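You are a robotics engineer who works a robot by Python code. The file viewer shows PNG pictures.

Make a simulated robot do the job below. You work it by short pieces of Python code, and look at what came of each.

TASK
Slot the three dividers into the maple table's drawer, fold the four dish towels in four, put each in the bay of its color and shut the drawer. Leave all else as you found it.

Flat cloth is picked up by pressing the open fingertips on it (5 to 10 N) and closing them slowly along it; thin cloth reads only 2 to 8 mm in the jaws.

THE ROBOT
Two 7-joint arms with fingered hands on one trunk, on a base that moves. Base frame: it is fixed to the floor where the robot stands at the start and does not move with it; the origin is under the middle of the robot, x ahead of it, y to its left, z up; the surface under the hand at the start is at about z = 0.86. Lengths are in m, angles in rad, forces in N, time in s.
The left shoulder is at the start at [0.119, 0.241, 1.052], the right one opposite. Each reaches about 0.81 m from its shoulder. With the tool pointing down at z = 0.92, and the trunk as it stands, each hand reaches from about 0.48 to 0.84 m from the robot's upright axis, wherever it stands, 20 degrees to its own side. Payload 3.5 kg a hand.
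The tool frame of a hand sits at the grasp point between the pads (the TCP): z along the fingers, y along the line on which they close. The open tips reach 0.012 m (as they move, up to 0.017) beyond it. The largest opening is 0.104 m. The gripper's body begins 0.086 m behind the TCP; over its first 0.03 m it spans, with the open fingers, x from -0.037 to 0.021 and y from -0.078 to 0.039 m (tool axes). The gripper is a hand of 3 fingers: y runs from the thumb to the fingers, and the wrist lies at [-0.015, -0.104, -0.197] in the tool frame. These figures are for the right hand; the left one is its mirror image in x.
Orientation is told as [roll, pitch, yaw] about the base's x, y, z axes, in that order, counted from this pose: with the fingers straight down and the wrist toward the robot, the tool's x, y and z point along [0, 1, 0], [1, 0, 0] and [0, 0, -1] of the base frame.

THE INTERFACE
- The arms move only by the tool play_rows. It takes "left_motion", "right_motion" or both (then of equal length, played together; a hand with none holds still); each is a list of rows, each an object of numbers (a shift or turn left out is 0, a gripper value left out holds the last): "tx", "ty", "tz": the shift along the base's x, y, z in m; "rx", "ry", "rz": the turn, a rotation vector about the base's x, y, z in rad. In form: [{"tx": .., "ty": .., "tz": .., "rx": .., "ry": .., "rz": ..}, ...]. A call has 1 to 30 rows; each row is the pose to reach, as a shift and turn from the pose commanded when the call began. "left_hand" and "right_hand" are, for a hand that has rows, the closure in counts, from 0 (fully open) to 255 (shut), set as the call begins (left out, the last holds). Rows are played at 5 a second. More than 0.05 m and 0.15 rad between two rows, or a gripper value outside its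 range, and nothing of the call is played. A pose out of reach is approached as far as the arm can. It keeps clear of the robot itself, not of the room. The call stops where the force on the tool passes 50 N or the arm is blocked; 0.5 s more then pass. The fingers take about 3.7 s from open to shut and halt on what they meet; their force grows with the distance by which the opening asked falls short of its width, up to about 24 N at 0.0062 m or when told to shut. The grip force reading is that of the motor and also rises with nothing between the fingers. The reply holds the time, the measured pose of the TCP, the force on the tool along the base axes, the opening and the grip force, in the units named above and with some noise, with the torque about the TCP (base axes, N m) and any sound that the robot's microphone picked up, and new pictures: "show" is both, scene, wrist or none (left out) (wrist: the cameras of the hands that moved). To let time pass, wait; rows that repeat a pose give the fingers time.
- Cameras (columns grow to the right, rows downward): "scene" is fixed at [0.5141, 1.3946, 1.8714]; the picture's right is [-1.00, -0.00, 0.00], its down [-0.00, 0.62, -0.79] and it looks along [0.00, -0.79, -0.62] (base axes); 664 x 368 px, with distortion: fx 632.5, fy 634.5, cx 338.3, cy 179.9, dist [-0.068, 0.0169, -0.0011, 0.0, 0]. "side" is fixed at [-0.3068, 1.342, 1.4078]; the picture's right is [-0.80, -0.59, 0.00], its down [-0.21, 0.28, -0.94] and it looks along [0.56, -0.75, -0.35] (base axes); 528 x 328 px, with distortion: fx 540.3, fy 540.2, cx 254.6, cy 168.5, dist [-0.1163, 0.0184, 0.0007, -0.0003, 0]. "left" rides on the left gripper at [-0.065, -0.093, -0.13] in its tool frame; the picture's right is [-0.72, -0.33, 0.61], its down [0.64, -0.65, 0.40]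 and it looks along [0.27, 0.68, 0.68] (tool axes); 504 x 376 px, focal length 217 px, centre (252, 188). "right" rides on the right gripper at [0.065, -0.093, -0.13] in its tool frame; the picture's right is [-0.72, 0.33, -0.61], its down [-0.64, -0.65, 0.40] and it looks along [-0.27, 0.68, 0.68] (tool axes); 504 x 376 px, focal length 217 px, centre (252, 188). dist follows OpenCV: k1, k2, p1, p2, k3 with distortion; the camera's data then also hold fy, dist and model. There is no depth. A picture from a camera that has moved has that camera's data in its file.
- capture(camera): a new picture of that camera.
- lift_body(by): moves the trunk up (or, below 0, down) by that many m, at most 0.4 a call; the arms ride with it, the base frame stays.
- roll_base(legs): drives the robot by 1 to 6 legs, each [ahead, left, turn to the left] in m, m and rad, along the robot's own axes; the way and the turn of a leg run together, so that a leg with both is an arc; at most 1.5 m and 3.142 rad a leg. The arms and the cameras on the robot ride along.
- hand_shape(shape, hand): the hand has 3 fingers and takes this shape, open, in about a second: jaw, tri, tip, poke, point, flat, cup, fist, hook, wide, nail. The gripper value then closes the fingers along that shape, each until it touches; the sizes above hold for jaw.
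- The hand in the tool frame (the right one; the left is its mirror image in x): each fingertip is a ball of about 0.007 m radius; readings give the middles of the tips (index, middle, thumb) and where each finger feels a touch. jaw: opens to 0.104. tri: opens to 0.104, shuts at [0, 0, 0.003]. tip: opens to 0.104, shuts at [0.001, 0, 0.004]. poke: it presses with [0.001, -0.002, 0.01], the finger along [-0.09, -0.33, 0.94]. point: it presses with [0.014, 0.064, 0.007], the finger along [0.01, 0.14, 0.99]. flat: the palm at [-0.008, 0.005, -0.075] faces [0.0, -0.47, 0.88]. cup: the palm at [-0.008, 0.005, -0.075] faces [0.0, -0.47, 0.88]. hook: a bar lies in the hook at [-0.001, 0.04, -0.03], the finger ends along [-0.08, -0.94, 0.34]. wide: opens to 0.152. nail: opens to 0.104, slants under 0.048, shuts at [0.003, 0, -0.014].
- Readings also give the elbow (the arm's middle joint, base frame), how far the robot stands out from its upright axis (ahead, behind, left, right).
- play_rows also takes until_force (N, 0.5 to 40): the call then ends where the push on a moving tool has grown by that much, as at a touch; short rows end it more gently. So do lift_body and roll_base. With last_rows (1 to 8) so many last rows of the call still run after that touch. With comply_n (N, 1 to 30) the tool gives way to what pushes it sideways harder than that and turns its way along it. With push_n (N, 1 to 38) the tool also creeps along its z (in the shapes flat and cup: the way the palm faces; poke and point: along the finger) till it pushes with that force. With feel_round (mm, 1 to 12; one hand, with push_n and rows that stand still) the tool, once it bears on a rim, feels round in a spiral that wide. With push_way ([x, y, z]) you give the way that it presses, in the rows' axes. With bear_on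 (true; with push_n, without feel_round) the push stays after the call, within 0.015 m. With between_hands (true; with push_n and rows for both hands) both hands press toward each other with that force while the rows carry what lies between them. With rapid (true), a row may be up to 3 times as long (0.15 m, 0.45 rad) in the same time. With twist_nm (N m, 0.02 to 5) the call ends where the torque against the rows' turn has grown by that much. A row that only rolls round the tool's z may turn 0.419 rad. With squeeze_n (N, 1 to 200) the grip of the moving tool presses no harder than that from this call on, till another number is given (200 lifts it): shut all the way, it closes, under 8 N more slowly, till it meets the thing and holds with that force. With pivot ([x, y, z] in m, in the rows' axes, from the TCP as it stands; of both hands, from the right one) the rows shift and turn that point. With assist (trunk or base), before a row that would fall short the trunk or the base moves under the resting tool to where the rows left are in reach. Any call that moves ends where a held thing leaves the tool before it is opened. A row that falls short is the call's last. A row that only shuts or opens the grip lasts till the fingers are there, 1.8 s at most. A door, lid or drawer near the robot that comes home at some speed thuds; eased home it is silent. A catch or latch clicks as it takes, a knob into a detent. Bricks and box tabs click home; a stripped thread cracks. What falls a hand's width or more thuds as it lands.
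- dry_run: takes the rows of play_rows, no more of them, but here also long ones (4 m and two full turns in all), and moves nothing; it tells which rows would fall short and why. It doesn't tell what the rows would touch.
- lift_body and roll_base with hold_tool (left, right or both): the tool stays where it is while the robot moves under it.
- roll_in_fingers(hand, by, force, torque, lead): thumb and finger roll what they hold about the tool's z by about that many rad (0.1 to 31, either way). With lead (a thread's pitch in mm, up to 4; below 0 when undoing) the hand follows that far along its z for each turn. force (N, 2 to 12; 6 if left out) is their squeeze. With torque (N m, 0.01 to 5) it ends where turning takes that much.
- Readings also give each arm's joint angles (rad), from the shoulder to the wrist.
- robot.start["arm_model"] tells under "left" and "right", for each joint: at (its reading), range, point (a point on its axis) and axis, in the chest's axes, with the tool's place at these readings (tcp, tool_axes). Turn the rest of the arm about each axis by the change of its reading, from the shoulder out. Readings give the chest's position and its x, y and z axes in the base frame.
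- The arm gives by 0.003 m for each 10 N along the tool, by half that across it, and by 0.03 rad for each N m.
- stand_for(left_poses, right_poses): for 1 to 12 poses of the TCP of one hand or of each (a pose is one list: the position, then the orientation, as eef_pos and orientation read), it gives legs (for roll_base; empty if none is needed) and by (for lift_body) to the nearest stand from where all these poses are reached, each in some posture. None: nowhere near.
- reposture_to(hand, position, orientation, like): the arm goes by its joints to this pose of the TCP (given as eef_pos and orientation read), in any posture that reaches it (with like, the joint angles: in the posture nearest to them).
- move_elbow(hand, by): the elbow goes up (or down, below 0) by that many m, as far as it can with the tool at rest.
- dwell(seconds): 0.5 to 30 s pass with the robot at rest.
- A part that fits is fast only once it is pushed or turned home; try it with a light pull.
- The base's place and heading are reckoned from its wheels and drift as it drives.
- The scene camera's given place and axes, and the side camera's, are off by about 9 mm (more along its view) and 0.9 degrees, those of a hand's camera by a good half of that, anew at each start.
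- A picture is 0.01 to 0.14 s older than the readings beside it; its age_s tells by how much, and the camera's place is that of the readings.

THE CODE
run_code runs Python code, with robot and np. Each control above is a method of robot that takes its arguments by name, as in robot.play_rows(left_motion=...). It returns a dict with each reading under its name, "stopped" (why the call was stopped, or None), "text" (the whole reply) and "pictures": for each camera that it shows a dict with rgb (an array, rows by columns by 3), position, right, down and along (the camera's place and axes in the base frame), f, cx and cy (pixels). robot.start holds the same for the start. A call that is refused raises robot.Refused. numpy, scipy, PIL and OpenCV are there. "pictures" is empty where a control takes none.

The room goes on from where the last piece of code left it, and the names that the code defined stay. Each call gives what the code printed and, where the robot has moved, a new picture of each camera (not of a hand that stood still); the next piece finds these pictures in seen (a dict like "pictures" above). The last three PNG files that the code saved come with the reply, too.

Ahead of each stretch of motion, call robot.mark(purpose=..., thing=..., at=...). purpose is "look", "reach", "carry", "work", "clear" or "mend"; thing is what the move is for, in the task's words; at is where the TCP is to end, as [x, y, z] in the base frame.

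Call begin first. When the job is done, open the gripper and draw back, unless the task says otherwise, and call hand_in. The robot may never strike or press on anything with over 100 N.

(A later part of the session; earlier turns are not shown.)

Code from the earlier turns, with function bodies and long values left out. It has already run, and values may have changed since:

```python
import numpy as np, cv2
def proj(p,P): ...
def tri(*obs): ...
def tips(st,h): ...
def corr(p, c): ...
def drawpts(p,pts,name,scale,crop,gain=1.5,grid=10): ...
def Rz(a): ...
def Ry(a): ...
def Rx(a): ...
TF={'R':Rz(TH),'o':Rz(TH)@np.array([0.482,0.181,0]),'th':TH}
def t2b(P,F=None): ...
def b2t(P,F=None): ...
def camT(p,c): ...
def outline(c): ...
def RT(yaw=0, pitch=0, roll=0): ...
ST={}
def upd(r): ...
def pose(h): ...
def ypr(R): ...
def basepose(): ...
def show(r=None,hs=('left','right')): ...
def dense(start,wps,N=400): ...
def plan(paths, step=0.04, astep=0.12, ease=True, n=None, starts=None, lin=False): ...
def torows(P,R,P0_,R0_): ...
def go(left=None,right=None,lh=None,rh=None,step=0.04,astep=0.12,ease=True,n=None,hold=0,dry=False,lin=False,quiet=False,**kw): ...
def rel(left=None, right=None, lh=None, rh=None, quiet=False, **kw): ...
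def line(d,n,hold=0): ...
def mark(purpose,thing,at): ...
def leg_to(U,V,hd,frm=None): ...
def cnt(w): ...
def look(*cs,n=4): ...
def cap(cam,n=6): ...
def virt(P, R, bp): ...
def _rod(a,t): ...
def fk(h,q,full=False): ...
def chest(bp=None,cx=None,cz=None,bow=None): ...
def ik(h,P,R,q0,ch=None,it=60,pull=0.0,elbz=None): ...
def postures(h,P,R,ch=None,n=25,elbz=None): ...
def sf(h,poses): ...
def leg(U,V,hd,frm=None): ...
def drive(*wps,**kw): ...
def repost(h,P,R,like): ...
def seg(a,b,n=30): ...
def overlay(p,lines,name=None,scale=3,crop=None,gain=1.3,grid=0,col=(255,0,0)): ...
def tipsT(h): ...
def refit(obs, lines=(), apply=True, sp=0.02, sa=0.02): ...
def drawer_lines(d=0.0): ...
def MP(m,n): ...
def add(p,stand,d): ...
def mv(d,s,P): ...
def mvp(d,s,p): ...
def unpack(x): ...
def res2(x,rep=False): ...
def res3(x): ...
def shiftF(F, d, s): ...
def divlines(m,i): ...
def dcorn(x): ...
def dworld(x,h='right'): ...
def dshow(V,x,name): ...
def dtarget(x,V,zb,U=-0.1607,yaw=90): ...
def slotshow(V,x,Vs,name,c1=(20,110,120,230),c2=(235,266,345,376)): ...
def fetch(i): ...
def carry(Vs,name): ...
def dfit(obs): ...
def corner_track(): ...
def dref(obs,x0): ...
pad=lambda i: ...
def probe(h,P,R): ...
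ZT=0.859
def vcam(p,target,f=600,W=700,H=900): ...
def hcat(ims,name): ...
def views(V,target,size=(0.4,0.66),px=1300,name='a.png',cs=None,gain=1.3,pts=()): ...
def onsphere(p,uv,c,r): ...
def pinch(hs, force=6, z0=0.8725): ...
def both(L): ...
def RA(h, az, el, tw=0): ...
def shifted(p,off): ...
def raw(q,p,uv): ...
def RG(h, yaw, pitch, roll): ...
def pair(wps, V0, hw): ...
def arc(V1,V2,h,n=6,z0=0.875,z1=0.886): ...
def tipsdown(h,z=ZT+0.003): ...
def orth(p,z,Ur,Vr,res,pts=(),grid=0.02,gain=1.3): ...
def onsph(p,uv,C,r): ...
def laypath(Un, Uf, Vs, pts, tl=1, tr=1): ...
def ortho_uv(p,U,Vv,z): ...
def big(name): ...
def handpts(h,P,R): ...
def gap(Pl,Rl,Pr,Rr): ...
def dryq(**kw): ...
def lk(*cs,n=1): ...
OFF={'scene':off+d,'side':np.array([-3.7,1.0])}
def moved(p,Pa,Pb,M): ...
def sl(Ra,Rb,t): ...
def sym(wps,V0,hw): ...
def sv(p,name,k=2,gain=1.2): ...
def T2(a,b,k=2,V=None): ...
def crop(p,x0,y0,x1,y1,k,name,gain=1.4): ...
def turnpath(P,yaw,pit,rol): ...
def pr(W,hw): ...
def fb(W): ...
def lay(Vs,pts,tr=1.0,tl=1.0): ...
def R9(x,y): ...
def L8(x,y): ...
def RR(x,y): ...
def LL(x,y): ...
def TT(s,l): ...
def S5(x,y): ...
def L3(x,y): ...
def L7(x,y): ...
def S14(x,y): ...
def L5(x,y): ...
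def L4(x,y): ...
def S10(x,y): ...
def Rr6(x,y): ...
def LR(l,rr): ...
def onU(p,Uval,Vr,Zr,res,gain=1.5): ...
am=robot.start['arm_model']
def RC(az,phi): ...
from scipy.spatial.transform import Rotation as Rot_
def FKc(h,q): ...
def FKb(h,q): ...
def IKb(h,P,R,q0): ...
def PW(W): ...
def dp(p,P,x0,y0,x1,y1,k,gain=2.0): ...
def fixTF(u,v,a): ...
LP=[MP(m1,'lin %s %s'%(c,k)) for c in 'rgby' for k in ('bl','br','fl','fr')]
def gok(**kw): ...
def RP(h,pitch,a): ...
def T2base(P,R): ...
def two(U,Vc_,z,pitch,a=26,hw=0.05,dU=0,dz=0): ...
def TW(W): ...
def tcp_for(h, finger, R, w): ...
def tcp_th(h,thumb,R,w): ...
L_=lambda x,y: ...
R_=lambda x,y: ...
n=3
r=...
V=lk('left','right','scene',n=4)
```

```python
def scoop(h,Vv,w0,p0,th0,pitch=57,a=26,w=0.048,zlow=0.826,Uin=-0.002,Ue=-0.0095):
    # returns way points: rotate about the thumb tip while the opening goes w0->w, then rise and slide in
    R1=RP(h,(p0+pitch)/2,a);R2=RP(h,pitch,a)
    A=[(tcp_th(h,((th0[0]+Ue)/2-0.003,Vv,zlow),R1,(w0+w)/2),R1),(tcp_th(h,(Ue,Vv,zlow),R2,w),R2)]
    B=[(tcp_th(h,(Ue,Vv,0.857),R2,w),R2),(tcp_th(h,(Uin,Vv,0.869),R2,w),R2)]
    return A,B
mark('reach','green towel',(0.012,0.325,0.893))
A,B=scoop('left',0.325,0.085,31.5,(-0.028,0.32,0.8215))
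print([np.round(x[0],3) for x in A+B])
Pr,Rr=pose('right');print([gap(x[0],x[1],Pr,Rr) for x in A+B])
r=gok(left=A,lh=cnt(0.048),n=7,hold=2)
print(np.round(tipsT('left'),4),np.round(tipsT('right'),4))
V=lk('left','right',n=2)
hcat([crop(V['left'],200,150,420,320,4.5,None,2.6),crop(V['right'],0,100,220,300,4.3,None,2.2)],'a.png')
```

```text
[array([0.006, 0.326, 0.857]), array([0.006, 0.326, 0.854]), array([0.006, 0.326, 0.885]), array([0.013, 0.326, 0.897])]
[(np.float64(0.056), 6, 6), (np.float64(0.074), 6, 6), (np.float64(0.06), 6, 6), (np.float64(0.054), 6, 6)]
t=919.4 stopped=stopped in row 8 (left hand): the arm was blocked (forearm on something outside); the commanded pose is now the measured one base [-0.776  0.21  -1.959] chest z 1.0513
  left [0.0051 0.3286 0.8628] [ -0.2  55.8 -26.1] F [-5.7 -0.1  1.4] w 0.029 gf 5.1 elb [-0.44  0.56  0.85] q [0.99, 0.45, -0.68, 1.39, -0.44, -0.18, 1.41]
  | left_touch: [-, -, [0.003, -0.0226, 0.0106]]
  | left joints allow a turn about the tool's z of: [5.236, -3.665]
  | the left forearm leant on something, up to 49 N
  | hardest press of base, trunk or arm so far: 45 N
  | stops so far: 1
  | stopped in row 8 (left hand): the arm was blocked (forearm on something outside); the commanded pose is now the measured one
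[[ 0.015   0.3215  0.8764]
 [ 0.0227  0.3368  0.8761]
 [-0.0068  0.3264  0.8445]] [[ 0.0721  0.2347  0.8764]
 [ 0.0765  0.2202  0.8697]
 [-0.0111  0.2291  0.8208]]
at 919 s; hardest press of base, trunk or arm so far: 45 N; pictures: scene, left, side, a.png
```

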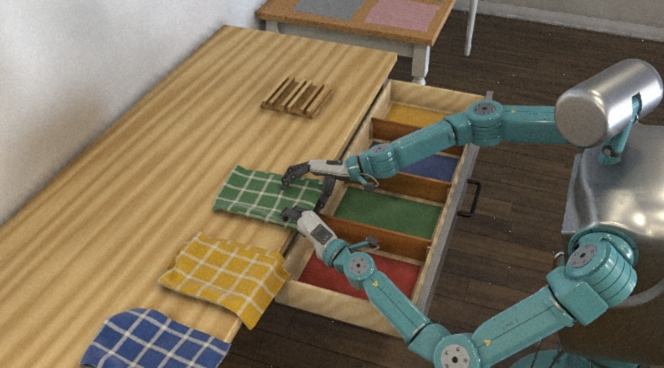

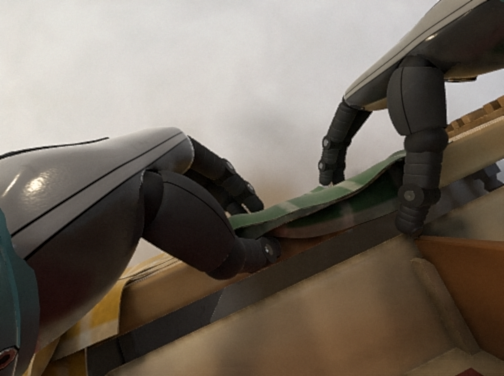

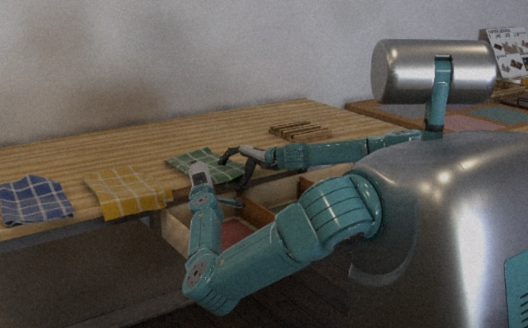

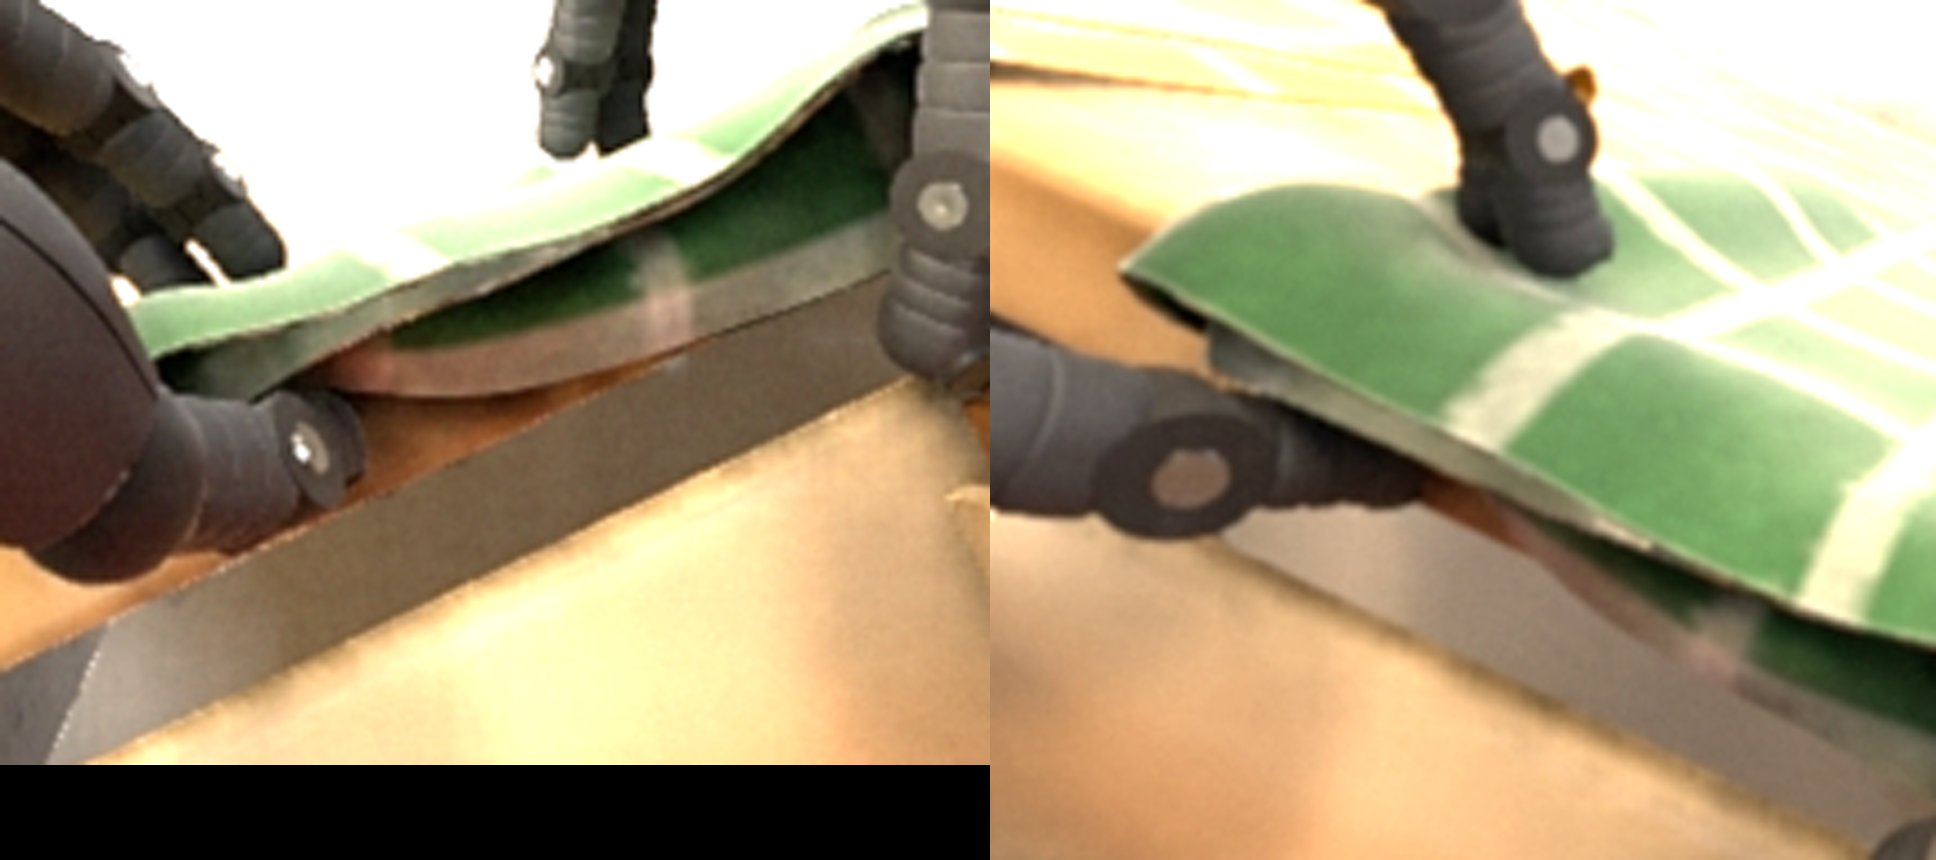

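```python
mark('mend','drawer',tuple(pose('left')[0]))
r=robot.move_elbow(hand='left',by=0.12);upd(r);show();print(r['text'][:900])
print(np.round(tipsT('left'),4))
V=lk('left','right','scene',n=2)
hcat([dp(V['scene'],LP+[(-0.3416,0.476,0.8255),(-0.3416,-0.476,0.8255)],260,60,520,356,3,1.4),dp(V['right'],LP+[(-0.01,0.228,0.808)],0,100,330,376,3,1.8)],'a.png')
```

```text
t=921.2 stopped=None base [-0.776  0.21  -1.959] chest z 1.053
  left [0.005  0.3282 0.864 ] [ -0.2  56.  -26.2] F [-4.2 -0.1  0.6] w 0.0239 gf 0.6 elb [-0.4   0.6   0.96] q [1.52, 0.66, -1.62, 1.38, -0.94, -0.59, 2.58]
  right [0.0307 0.2274 0.8507] [ 0.1 32.4 26.1] F [-0.3  0.4 -0.9] w 0.0836 gf 0.0 elb [-0.36 -0.05  0.99] q [1.66, 0.1, -1.61, 0.9, 0.22, -0.42, 1.71]
  | left_touch: [-, -, [0.0041, -0.0243, 0.0113]]
  | hardest press of base, trunk or arm so far: 45 N
  | stops so far: 1
time: 921.2
left_eef_pos: [0.6404, 0.3367, 0.864]
left_orientation: [-0.457, -0.977, -0.295]
left_force: [-4.1, 1.1, 0.6]
left_torque: [0.06, 0.13, 0.16]
left_grip_width: 0.0239
left_grasp_force: 0.6
left_shape: jaw
left_fingertips: [[-0.0061, 0.0168, 0.0036], [0.0108, 0.018, 0.0039], [-0.0016, -0.0231, 0.003]]
left_touch: [-, -, [0.0041, -0.0243, 0.0113]]
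left_joint angles: [1.518, 0.656, -1.625, 1.384, -0.935, -0.586, 2.581]
left_elbow: [0.333, 0.712, 0.961]
right_eef_pos: [0.636, 0.2328, 0.8507]
right_orientation: [0.456, -0.565, -0.29]
right_force: [-0.2, 0.5, -0.9]
right_torque: [0.09, -0.56, -0.01]
right_grip_width: 0.0836
right_grasp_force: 0.0
right_shape: jaw
right_fingertips: [[0.0057, 0.0488, 0.0035], [-0.0108, 0.0489, 0.0043], [-0.0001, -0.0513, 0.0031]]
right_joint angles: [1.66, 0.101, -1.606, 0.902, 0.225, -0.415, 1.714]
right_elbow: [0.1811, 0.084, 0.987]
trunk travel lef
[[ 0.0148  0.3211  0.8776]
 [ 0.0219  0.3361  0.8743]
 [-0.0063  0.3255  0.8437]]
Traceback (most recent call last):
  File "code336", line 5, in <module>
    hcat([dp(V['scene'],LP+[(-0.3416,0.476,0.8255),(-0.3416,-0.476,0.8255)],260,60,520,356,3,1.4),dp(V['right'],LP+[(-0.01,0.228,0.808)],0,100,330,376,3,1.8)],'a.png')
                                                                                                  ~~^^^^^^^^^^^^^^^^^^^^^^^^^^^^^^^^^^^^^^^^^^^^^^^^^^^^^^^^^
  File "code303", line 5, in dp
    cv2.circle(im,(int((u-x0+0.5)*k),int((v-y0+0.5)*k)),4,(255,0,0),1)
                   ~~~^^^^^^^^^^^^^^
ValueError: cannot convert float NaN to integer
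at 921 s; hardest press of base, trunk or arm so far: 45 N; pictures: scene, left, side
```

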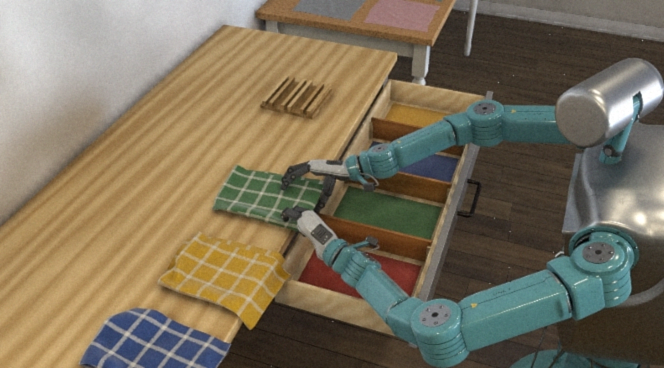

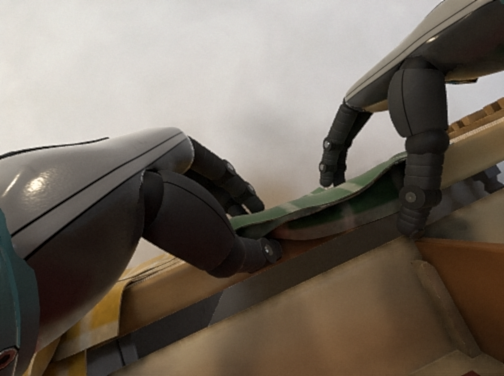

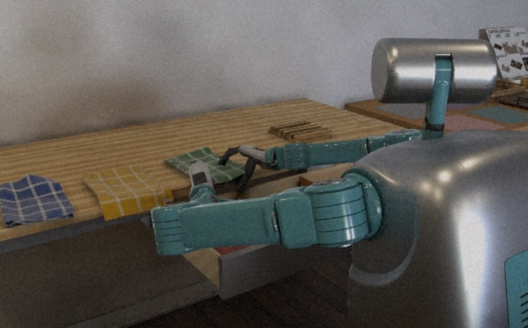

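```python
def dp(p,P,x0,y0,x1,y1,k,gain=2.0):
    im=crop(p,x0,y0,x1,y1,k,None,gain).copy()
    for q in P:
        u,v=np.asarray(proj(p,np.array(q))).ravel()[:2]
        if np.isfinite(u) and abs(u)<5000 and abs(v)<5000: cv2.circle(im,(int((u-x0+0.5)*k),int((v-y0+0.5)*k)),4,(255,0,0),1)
    return im
print([cnt(x) for x in (0.02,0.036,0.048,0.06,0.085)])
hcat([dp(V['scene'],LP+[(-0.3416,0.476,0.8255),(-0.3416,-0.476,0.8255)],260,60,520,356,3,1.4),dp(V['right'],LP+[(-0.01,0.228,0.808)],0,100,330,376,3,1.8)],'a.png')
print(robot.dry_run(left_motion=[dict(tz=0.02)])['text'])
```

```text
[206, 167, 137, 108, 47]
every row is in reach
left fingertips at the last pose, as now bent (base frame): [[0.651, 0.328, 0.896], [0.662, 0.34, 0.893], [0.631, 0.338, 0.863]]
at 921 s; hardest press of base, trunk or arm so far: 45 N; pictures: scene, side, a.png
```

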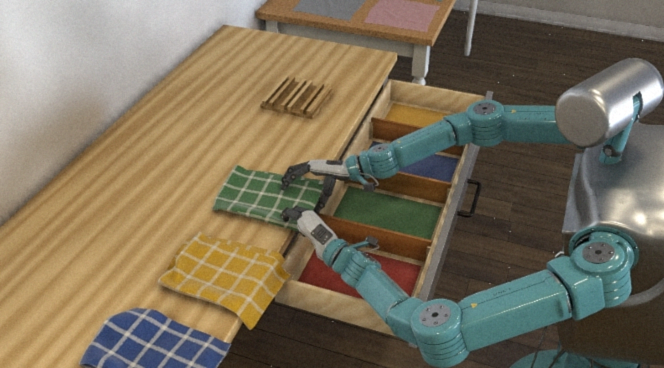

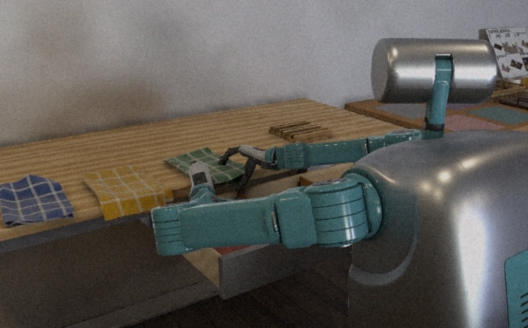

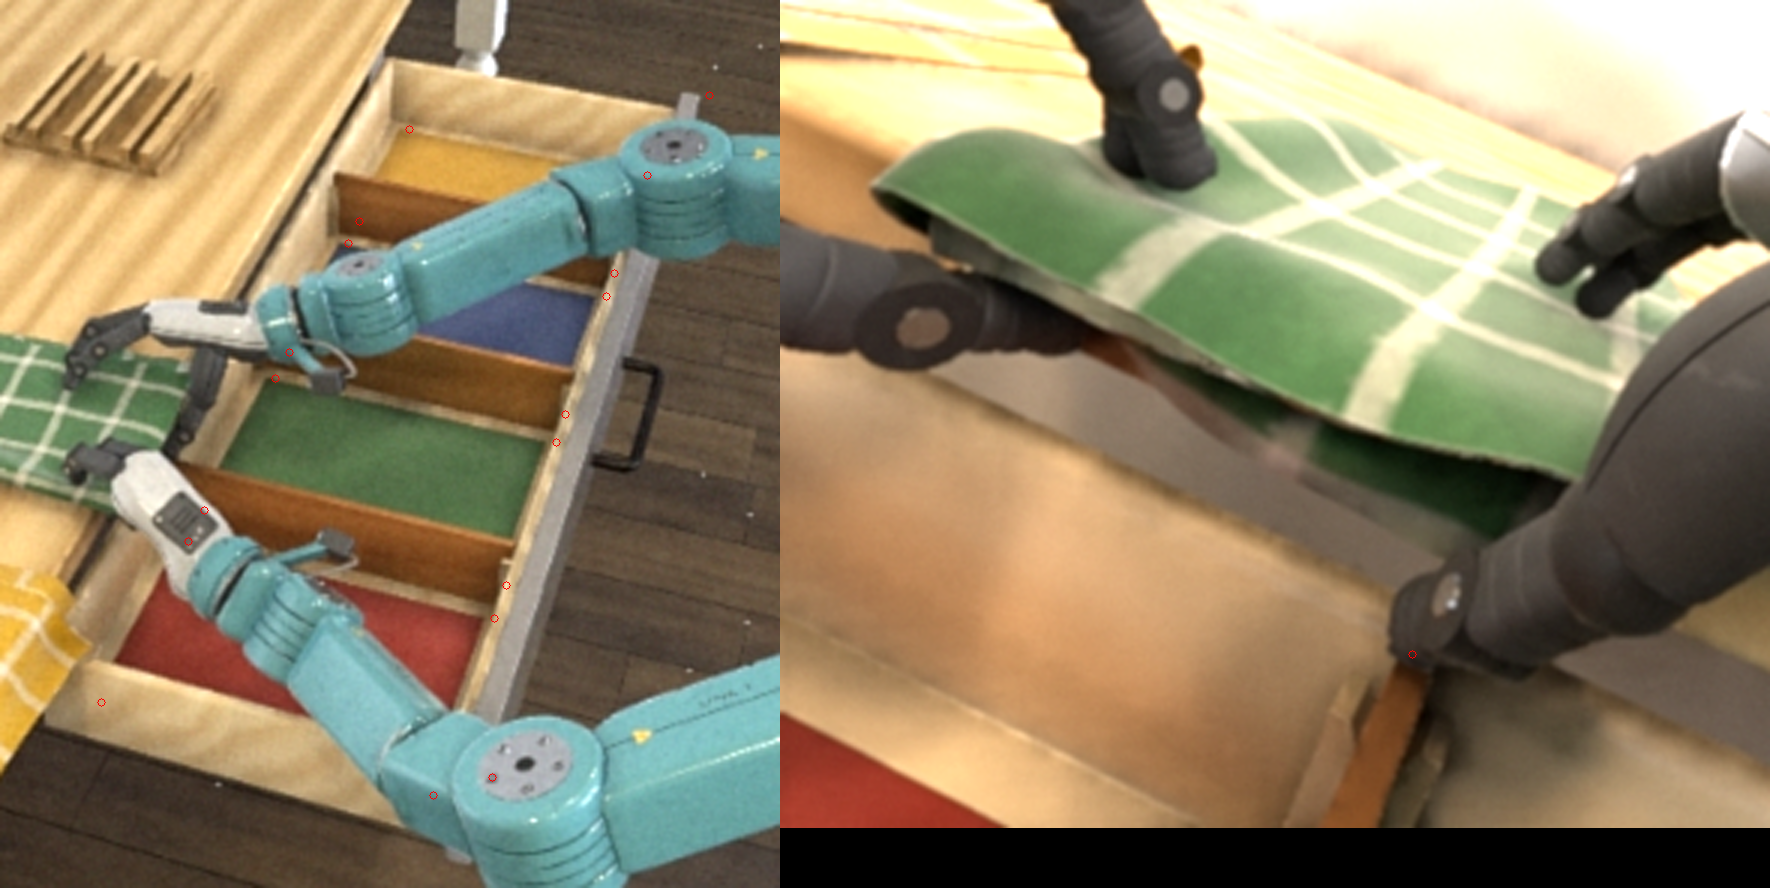

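```python
OFF['scene']=(0,0)
def FKfull(h,q):
    m=am[h];Rm=np.eye(3);t=np.zeros(3);ax=[];pt=[]
    for i in range(7):
        a=np.array(m['axis'][i]);a=a/np.linalg.norm(a);p=np.array(m['point'][i])
        ax.append(Rm@a);pt.append(Rm@p+t)
        Ri=Rot_.from_rotvec(a*(q[i]-m['at'][i])).as_matrix()
        t=t+Rm@(p-Ri@p);Rm=Rm@Ri
    cR=TF['R']@np.array(ST['chest axes']).T if False else None
    Rc_=np.array(ST['chest axes']).T;pc=np.array(ST['chest position'])
    W_=lambda x:b2t(Rc_@x+pc);D_=lambda v:b2t(Rc_@v+pc)-b2t(pc)
    P=W_(Rm@np.array(m['tcp'])+t);R=np.stack([D_(v) for v in (Rm@np.array(m['tool_axes']).T).T],1)
    return P,R,[D_(a) for a in ax],[W_(p) for p in pt]
def simarm(h,wps,q0=None,n=12,wt=np.ones(7)):
    q=np.array(ST[h+'_joint angles'] if q0 is None else q0,float);P0,R0_,_,_=FKfull(h,q);out=[]
    for P1,R1 in wps:
        P1=np.array(P1,float)
        for i in range(n):
            t=(i+1)/n;Pd=P0+(P1-P0)*t;Rd=sl(R0_,R1,t)
            for it in range(3):
                P,R,ax,pt=FKfull(h,q)
                J=np.stack([np.r_[np.cross(a,P-p),a] for a,p in zip(ax,pt)],1)
                e=np.r_[Pd-P,Rot_.from_matrix(Rd@R.T).as_rotvec()]
                Wi=np.diag(1/wt);q=q+Wi@J.T@np.linalg.solve(J@Wi@J.T+1e-6*np.eye(6),e)
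            out.append((q.copy(),pt[3],pt[5]))
        P0,R0_=P1,R1
    return out
def clear_(el,wr):
    # clearance of the forearm axis over the drawer front's top edge (axis distance)
    S_=wr+(el-wr)*np.linspace(0,1,30)[:,None]
    dU=np.maximum(np.maximum(-0.342-S_[:,0],S_[:,0]+0.311),0);dz=np.maximum(S_[:,2]-0.8255,0);dV=np.maximum(np.abs(S_[:,1])-0.476,0)
    return np.sqrt(dU**2+dz**2+dV**2).min()
P,R,ax,pt=FKfull('left',[0.99,0.45,-0.68,1.39,-0.44,-0.18,1.41]);print('contact state',P.round(3),pt[3].round(3),pt[5].round(3),clear_(pt[3],pt[5]))
o=simarm('left',A,q0=[1.47,0.6,-1.28,1.33,0.4,-0.45,1.31])
for q,e,w_ in o[::4]+o[-1:]: print(q.round(2),e.round(3),round(clear_(e,w_),3))
for h in ('left','right'):
    P,R,ax,pt=FKfull(h,ST[h+'_joint angles']);print(h,P.round(3),pt[3].round(3),pt[5].round(3),round(clear_(pt[3],pt[5]),3))
```

```text
contact state [0.004 0.326 0.866] [-0.443  0.554  0.849] [-0.194  0.428  0.875] 0.039170965639125706
[ 1.45  0.6  -1.26  1.34  0.36 -0.45  1.32] [-0.394  0.586  0.951] 0.127
[ 1.37  0.6  -1.17  1.38  0.19 -0.43  1.37] [-0.403  0.588  0.933] 0.112
[ 1.28  0.6  -1.07  1.4   0.04 -0.4   1.4 ] [-0.412  0.587  0.915] 0.095
[ 1.19  0.57 -0.97  1.41 -0.12 -0.36  1.43] [-0.421  0.582  0.895] 0.078
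[ 1.1   0.53 -0.85  1.4  -0.27 -0.29  1.44] [-0.431  0.572  0.874] 0.059
[ 1.01  0.46 -0.72  1.38 -0.43 -0.21  1.44] [-0.441  0.556  0.852] 0.039
[ 0.94  0.4  -0.61  1.35 -0.54 -0.13  1.41] [-0.449  0.541  0.837] 0.024
left [0.005 0.327 0.864] [-0.398  0.599  0.961] [-0.194  0.429  0.872] 0.091
right [0.031 0.227 0.851] [-0.363 -0.046  0.988] [-0.149  0.127  0.939] 0.147
at 921 s; hardest press of base, trunk or arm so far: 45 N; pictures: none, as the robot has not moved
```

```python
def clear2(el,wr):
    S_=wr+(el-wr)*np.linspace(0,1,30)[:,None]
    dU=np.maximum(np.maximum(-0.342-S_[:,0],S_[:,0]-0.0),0);dz=np.maximum(S_[:,2]-0.808,0);dV=np.maximum(np.abs(S_[:,1])-0.476,0)
    c=np.sqrt(dU**2+dz**2+dV**2).min()
    dU=np.maximum(-S_[:,0],0);dz=np.maximum(S_[:,2]-ZT,0)
    return min(c,clear_(el,wr),np.sqrt(dU**2+dz**2).min())
def pred(**kw):
    res_={}
    for h in ('left','right'):
        if kw.get(h):
            o=simarm(h,kw[h],n=8);res_[h]=(round(min(clear2(e,w_) for q,e,w_ in o),3),o[-1][1].round(2).tolist(),o[-1][0].round(2).tolist())
    return res_
def gok(minc=0.057,**kw):
    dk={k:v for k,v in kw.items() if k in ('left','right','step','astep','n')}
    t=dryq(**dk);p=pred(**kw)
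    if not t.startswith('every') or any(v[0]<minc for v in p.values()): print('NOT RUN:',t,p);return None
    if not kw.get('quiet'): print('pred',p)
    return go(**kw)
mark('reach','green towel',(0.012,0.325,0.893))
R2=RP('left',55,26);w=0.036
B=[(tcp_th('left',(-0.010,0.326,0.846),R2,w),R2),(tcp_th('left',(-0.010,0.326,0.858),R2,w),R2),(tcp_th('left',(-0.001,0.326,0.869),R2,w),R2)]
r=gok(left=B,lh=cnt(w),n=6)
print(np.round(tipsT('left'),4),np.round(tipsT('right'),4))
V=lk('left','right',n=2)
hcat([crop(V['left'],200,150,420,320,4.5,None,2.6),crop(V['right'],0,80,220,280,4.3,None,2.0)],'a.png')
```

```text
pred {'left': (np.float64(0.065), [-0.39, 0.6, 0.98], [1.59, 0.67, -1.64, 1.41, -0.79, -0.56, 2.48])}
t=923.0 stopped=None base [-0.776  0.21  -1.959] chest z 1.0519
  left [0.011  0.3287 0.8903] [ -0.4  54.8 -25.6] F [-7.8  1.1 -1.2] w 0.0382 gf 0.0 elb [-0.39  0.6   0.98] q [1.61, 0.67, -1.66, 1.42, -0.78, -0.56, 2.49]
  | left_touch: [-, -, [0.005, -0.0338, 0.011]]
  | left joints allow a turn about the tool's z of: [0.349, -3.316]
  | hardest press of base, trunk or arm so far: 45 N
  | stops so far: 1
[[ 0.0262  0.3216  0.9107]
 [ 0.0325  0.3373  0.9051]
 [-0.0048  0.3277  0.863 ]] [[ 0.072   0.2346  0.876 ]
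 [ 0.0779  0.22    0.8694]
 [-0.0114  0.2291  0.8207]]
at 923 s; hardest press of base, trunk or arm so far: 45 N; pictures: scene, left, side, a.png
```

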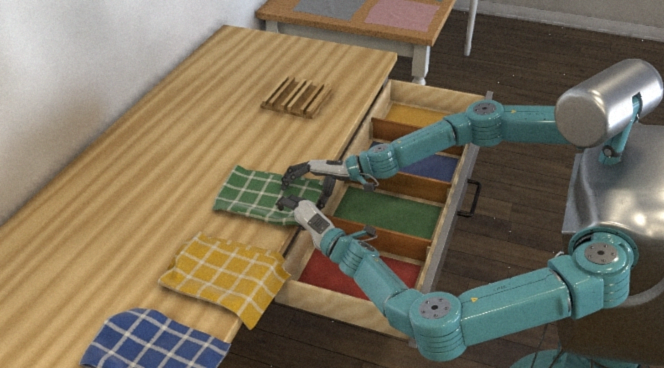

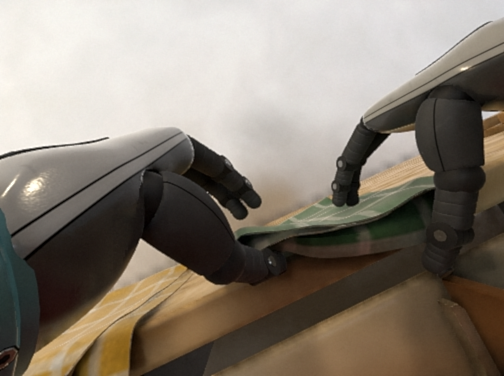

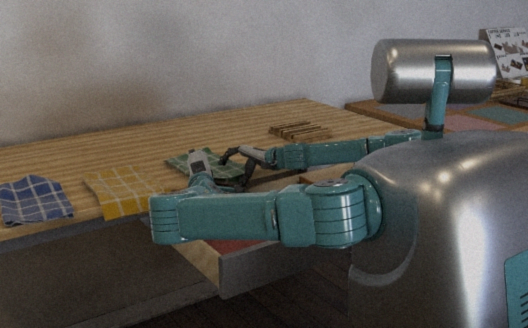

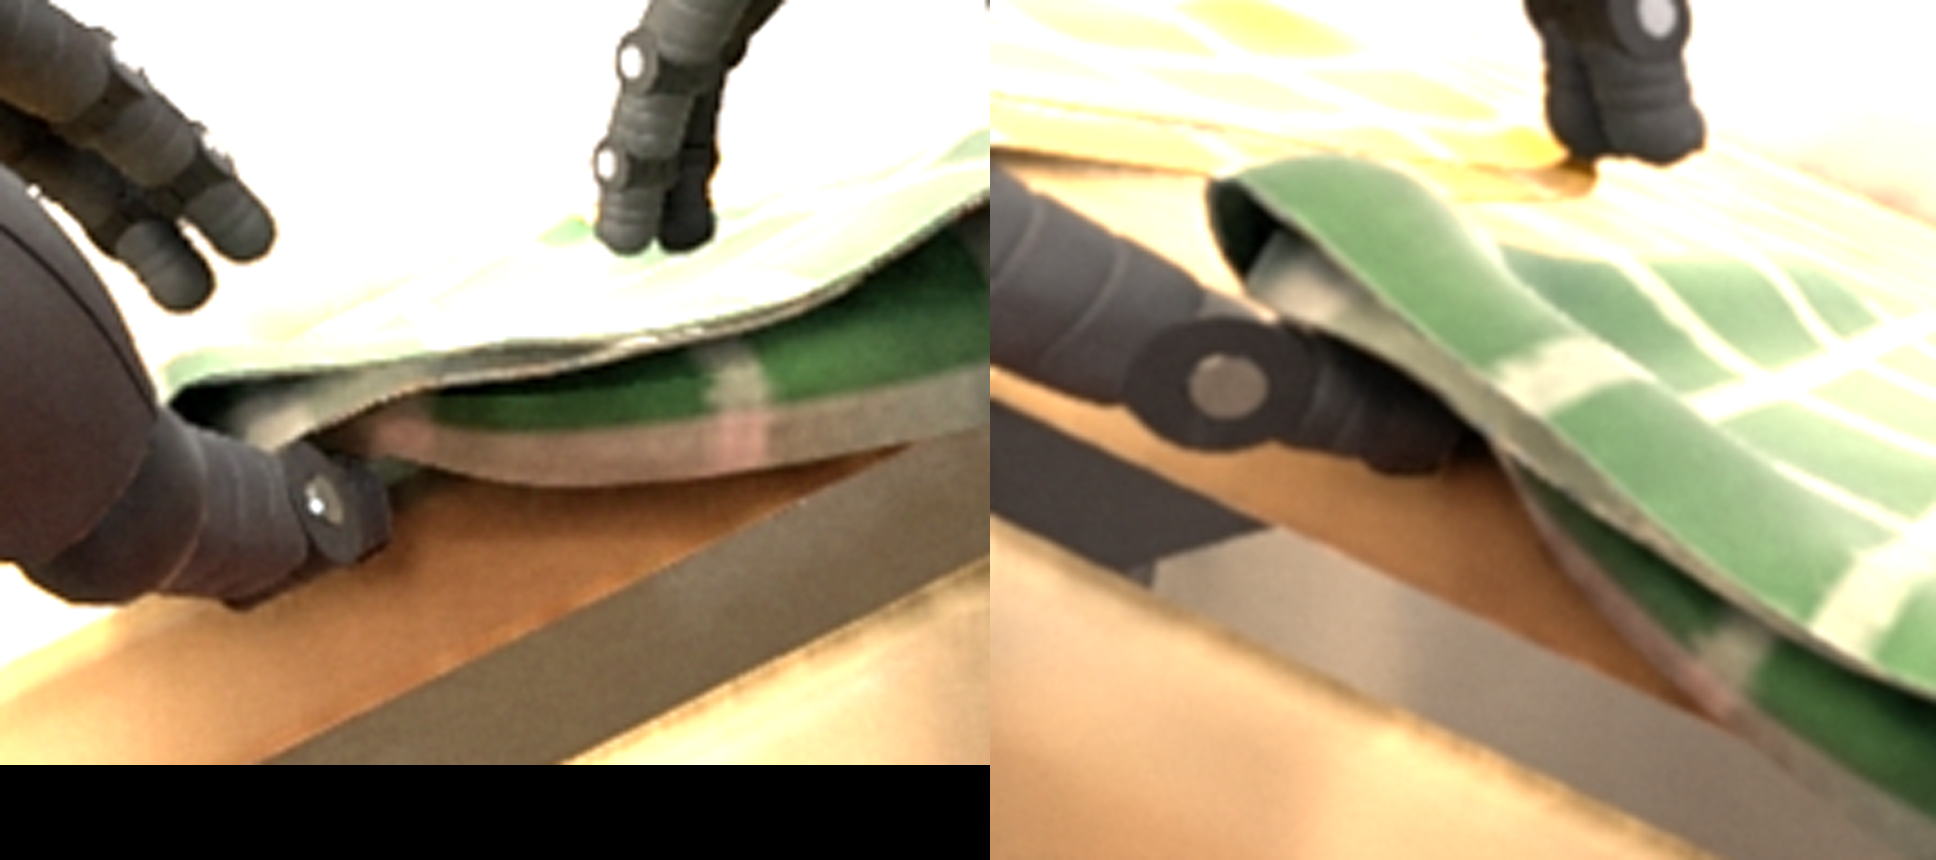

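```python
B=[(tcp_th('left',(-0.008,0.326,0.869),R2,w),R2),(tcp_th('left',(-0.005,0.326,0.875),R2,w),R2),(tcp_th('left',(0.007,0.326,0.875),R2,w),R2)]
r=gok(left=B,n=5)
print(np.round(tipsT('left'),4),np.round(tipsT('right'),4))
V=lk('left','right',n=2)
hcat([crop(V['left'],200,150,420,320,4.5,None,2.2),crop(V['right'],0,80,220,280,4.3,None,1.8)],'a.png')
```

```text
pred {'left': (np.float64(0.096), [-0.39, 0.6, 0.98], [1.62, 0.65, -1.66, 1.38, -0.78, -0.54, 2.5])}
t=924.6 stopped=None base [-0.776  0.21  -1.959] chest z 1.0519
  left [0.0223 0.3268 0.8982] [  0.6  55.3 -26.5] F [-0.6 -0.1 -0.5] w 0.0349 gf 0.0 elb [-0.39  0.6   0.98] q [1.61, 0.64, -1.64, 1.37, -0.8, -0.54, 2.5]
  | left joints allow a turn about the tool's z of: [0.349, -3.316]
  | hardest press of base, trunk or arm so far: 45 N
  | stops so far: 1
[[0.0373 0.32   0.9188]
 [0.0437 0.3357 0.9132]
 [0.0106 0.3263 0.875 ]] [[ 0.0726  0.2342  0.8759]
 [ 0.0785  0.2196  0.8693]
 [-0.0108  0.2288  0.8204]]
at 925 s; hardest press of base, trunk or arm so far: 45 N; pictures: scene, left, side, a.png
```

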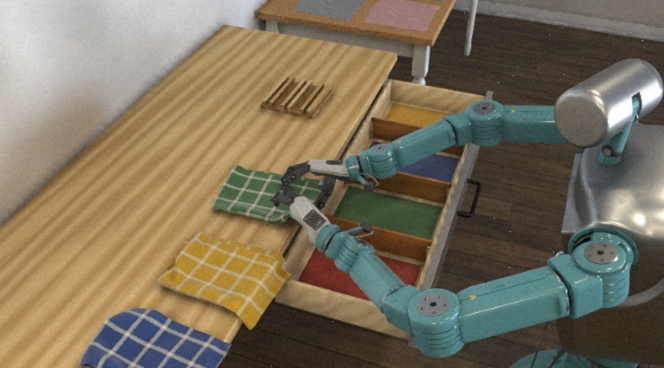

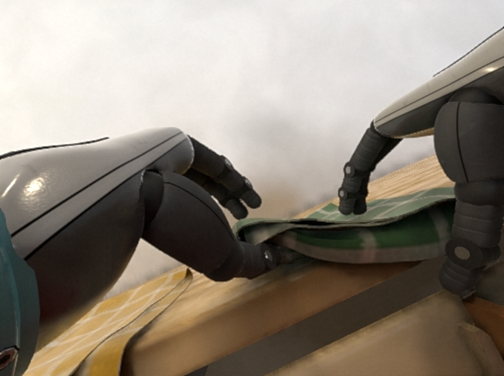

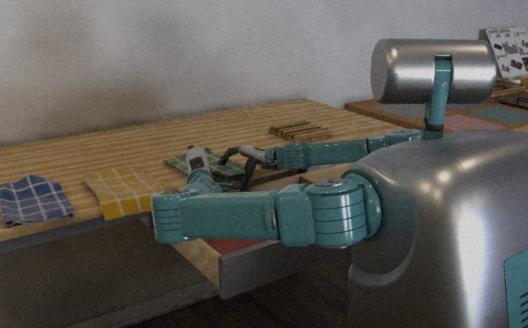

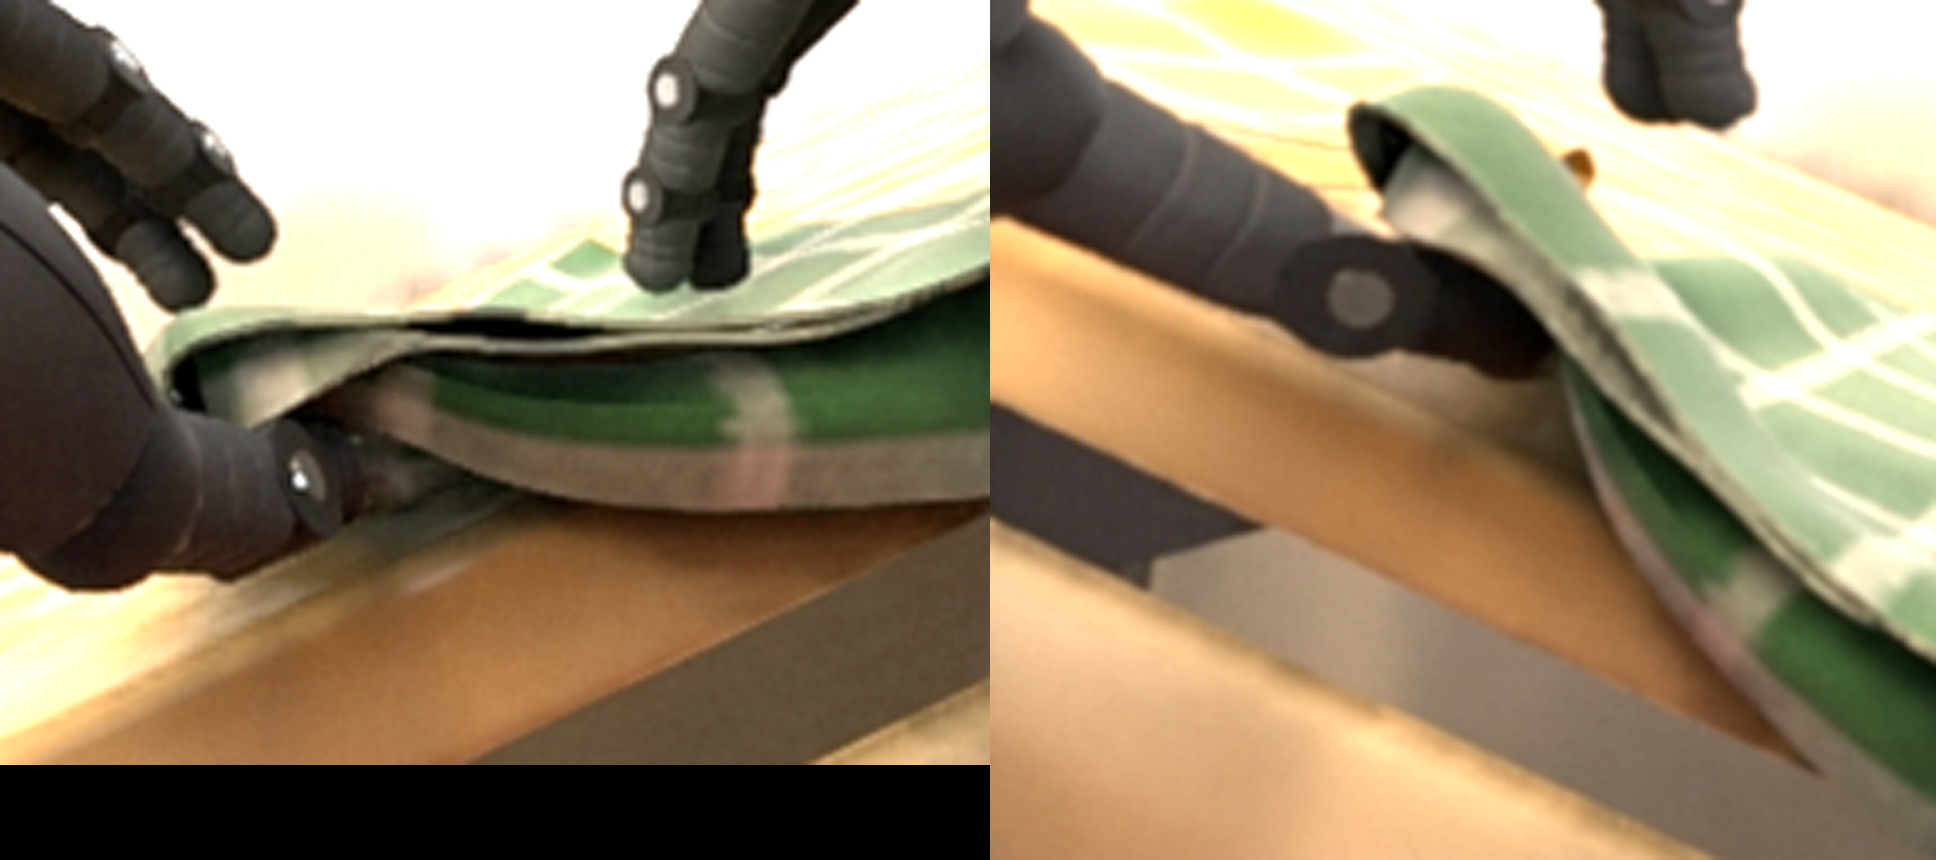

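```python
Tl=tcp_th('left',(0.012,0.326,0.879),R2,0.0)
r=gok(left=[(Tl,R2)],lh=255,n=5,hold=5)
print(ST['left_fingertips'])
V=lk('left','right',n=3)
hcat([crop(V['left'],200,150,460,320,4,None,2.6),crop(V['right'],0,100,270,340,3.5,None,2.2)],'a.png')
```

```text
pred {'left': (np.float64(0.091), [-0.39, 0.6, 0.98], [1.59, 0.66, -1.64, 1.39, -0.81, -0.56, 2.5])}
t=927.3 stopped=None base [-0.776  0.21  -1.959] chest z 1.0519
  left [0.0144 0.3278 0.8873] [ -0.1  55.1 -25.7] F [-0.2  0.6  0. ] w 0.0 gf 23.9 elb [-0.39  0.6   0.98] q [1.59, 0.66, -1.64, 1.4, -0.8, -0.56, 2.49]
  | left joints allow a turn about the tool's z of: [0.349, -3.316]
  | hardest press of base, trunk or arm so far: 45 N
  | stops so far: 1
[[-0.0061, 0.0033, 0.0045], [0.0091, 0.0044, 0.0048], [-0.0004, -0.0128, 0.0035]]
at 928 s; hardest press of base, trunk or arm so far: 45 N; pictures: scene, left, side, a.png
```

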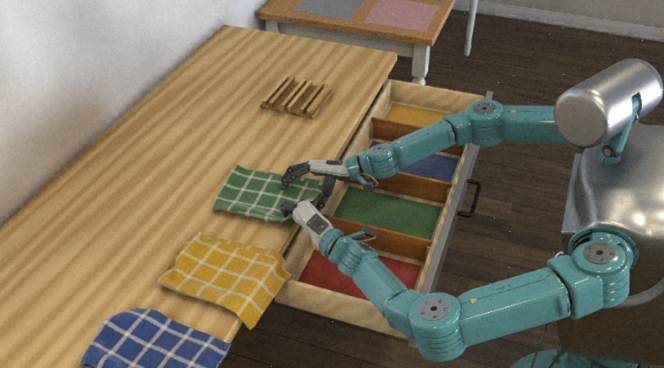

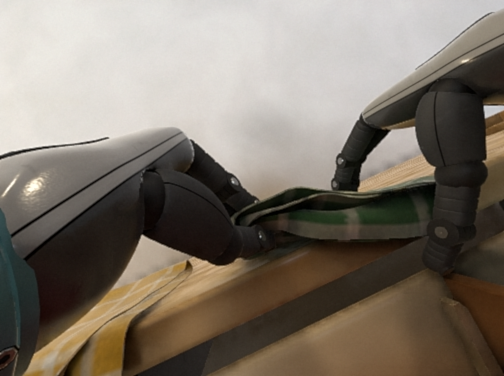

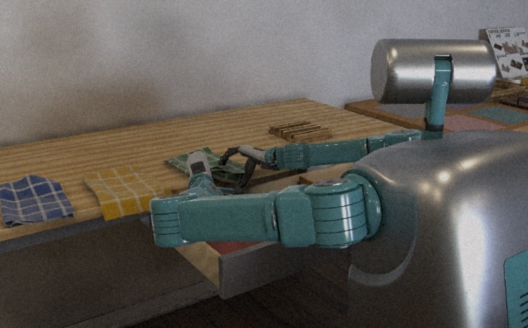

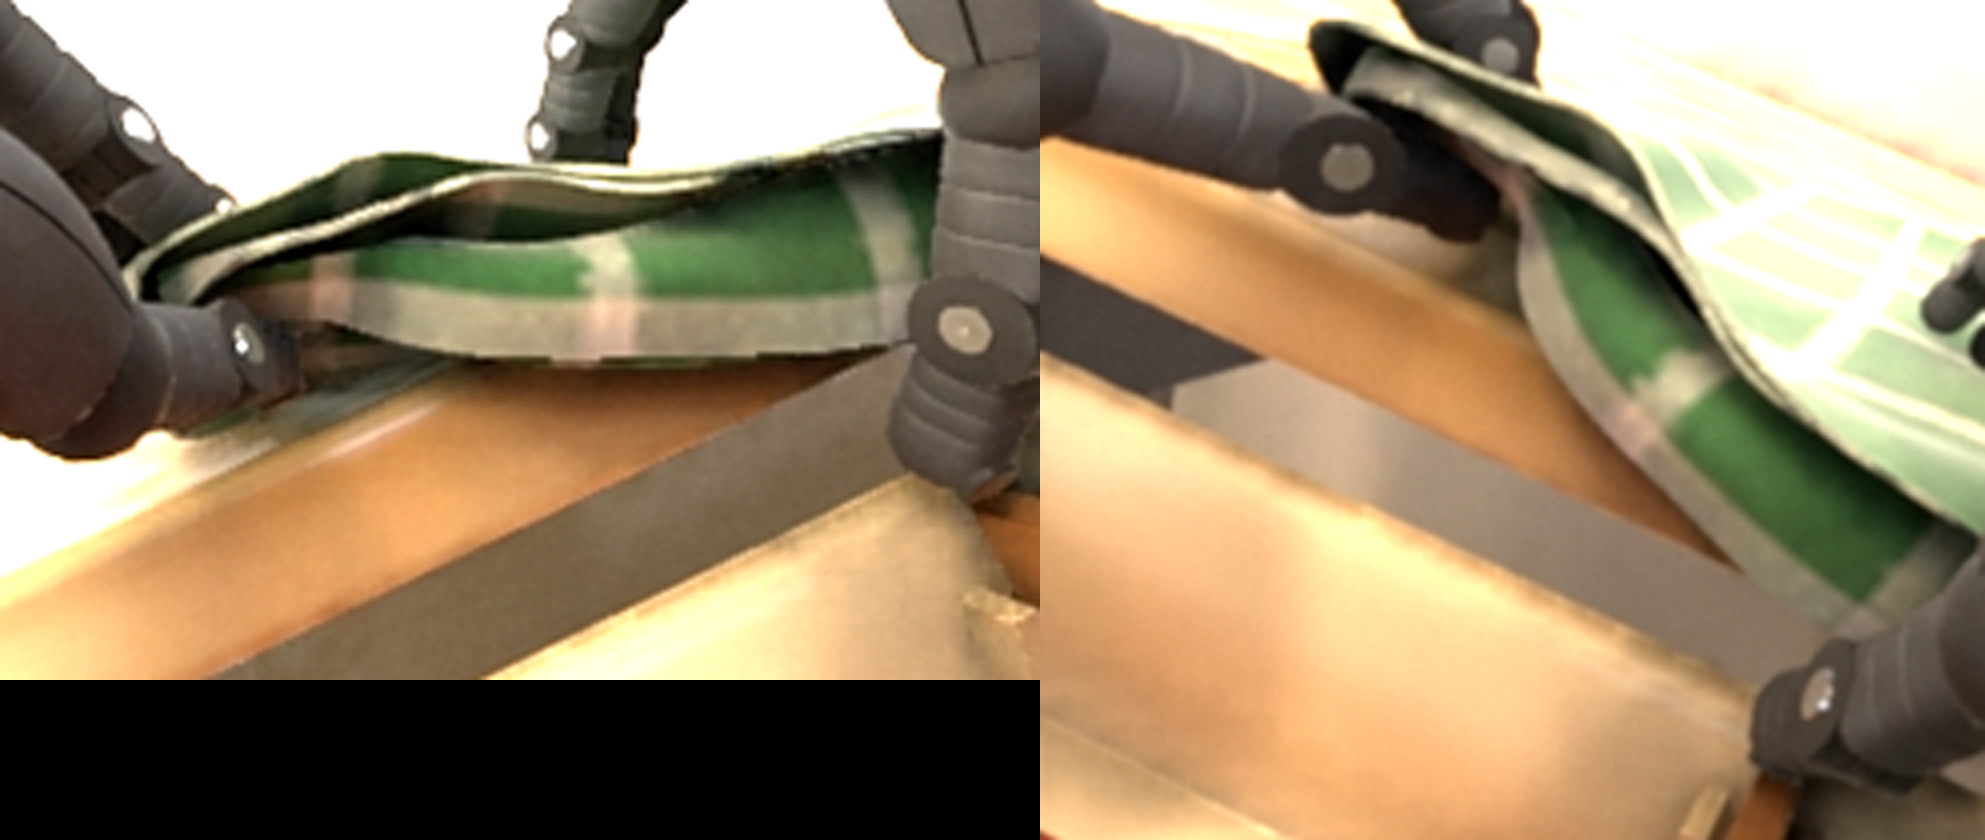

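```python
mark('reach','green towel',(0.0,0.235,0.86))
R3=RP('right',40,26);R4=RP('right',47,26)
Rw=[(tcp_th('right',(-0.014,0.231,0.826),R3,0.075),R3),(tcp_th('right',(-0.022,0.236,0.829),R4,0.066),R4)]
Pl,Rl=pose('left')
Lw=[(Pl+np.array([-0.001,0,0.004]),R2),((0.006,0.328,0.93),RP('left',55,26))]
print([gap(np.array(a[0]),a[1],np.array(b[0]),b[1]) for a,b in zip(Lw,Rw)])
r=gok(left=Lw,right=Rw,rh=cnt(0.066),n=7)
print(np.round(tipsT('right'),4))
V=lk('left','right',n=3)
hcat([crop(V['left'],200,150,504,376,3.3,None,2.4),crop(V['right'],0,40,300,340,3.2,None,2.0)],'a.png')
```

```text
[(np.float64(0.047), 6, 6), (np.float64(0.051), 6, 6)]
pred {'left': (np.float64(0.092), [-0.39, 0.61, 1.0], [1.7, 0.71, -1.67, 1.51, -0.62, -0.57, 2.37]), 'right': (np.float64(0.093), [-0.38, -0.07, 0.93], [1.45, 0.18, -1.4, 1.15, -0.43, -0.56, 1.94])}
t=930.0 stopped=None base [-0.776  0.21  -1.959] chest z 1.0518
  left [0.0062 0.3278 0.9294] [ -0.4  54.7 -26. ] F [-0.1 -0.3 -0.5] w 0.0 gf 23.8 elb [-0.39  0.61  1.01] q [1.71, 0.71, -1.68, 1.51, -0.63, -0.56, 2.39]
  right [0.0036 0.2353 0.8597] [ 0.1 46.7 25.9] F [-0.7  0.6 -3.7] w 0.067 gf 0.1 elb [-0.38 -0.07  0.93] q [1.45, 0.18, -1.38, 1.16, -0.42, -0.56, 1.91]
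  | left joints allow a turn about the tool's z of: [0.349, -3.316]
  | right joints allow a turn about the tool's z of: [1.745, -1.396]
  | hardest press of base, trunk or arm so far: 45 N
  | stops so far: 1
[[ 0.0313  0.2422  0.888 ]
 [ 0.037   0.2267  0.8833]
 [-0.0221  0.2372  0.8278]]
at 930 s; hardest press of base, trunk or arm so far: 45 N; pictures: scene, right, left, side, a.png
```

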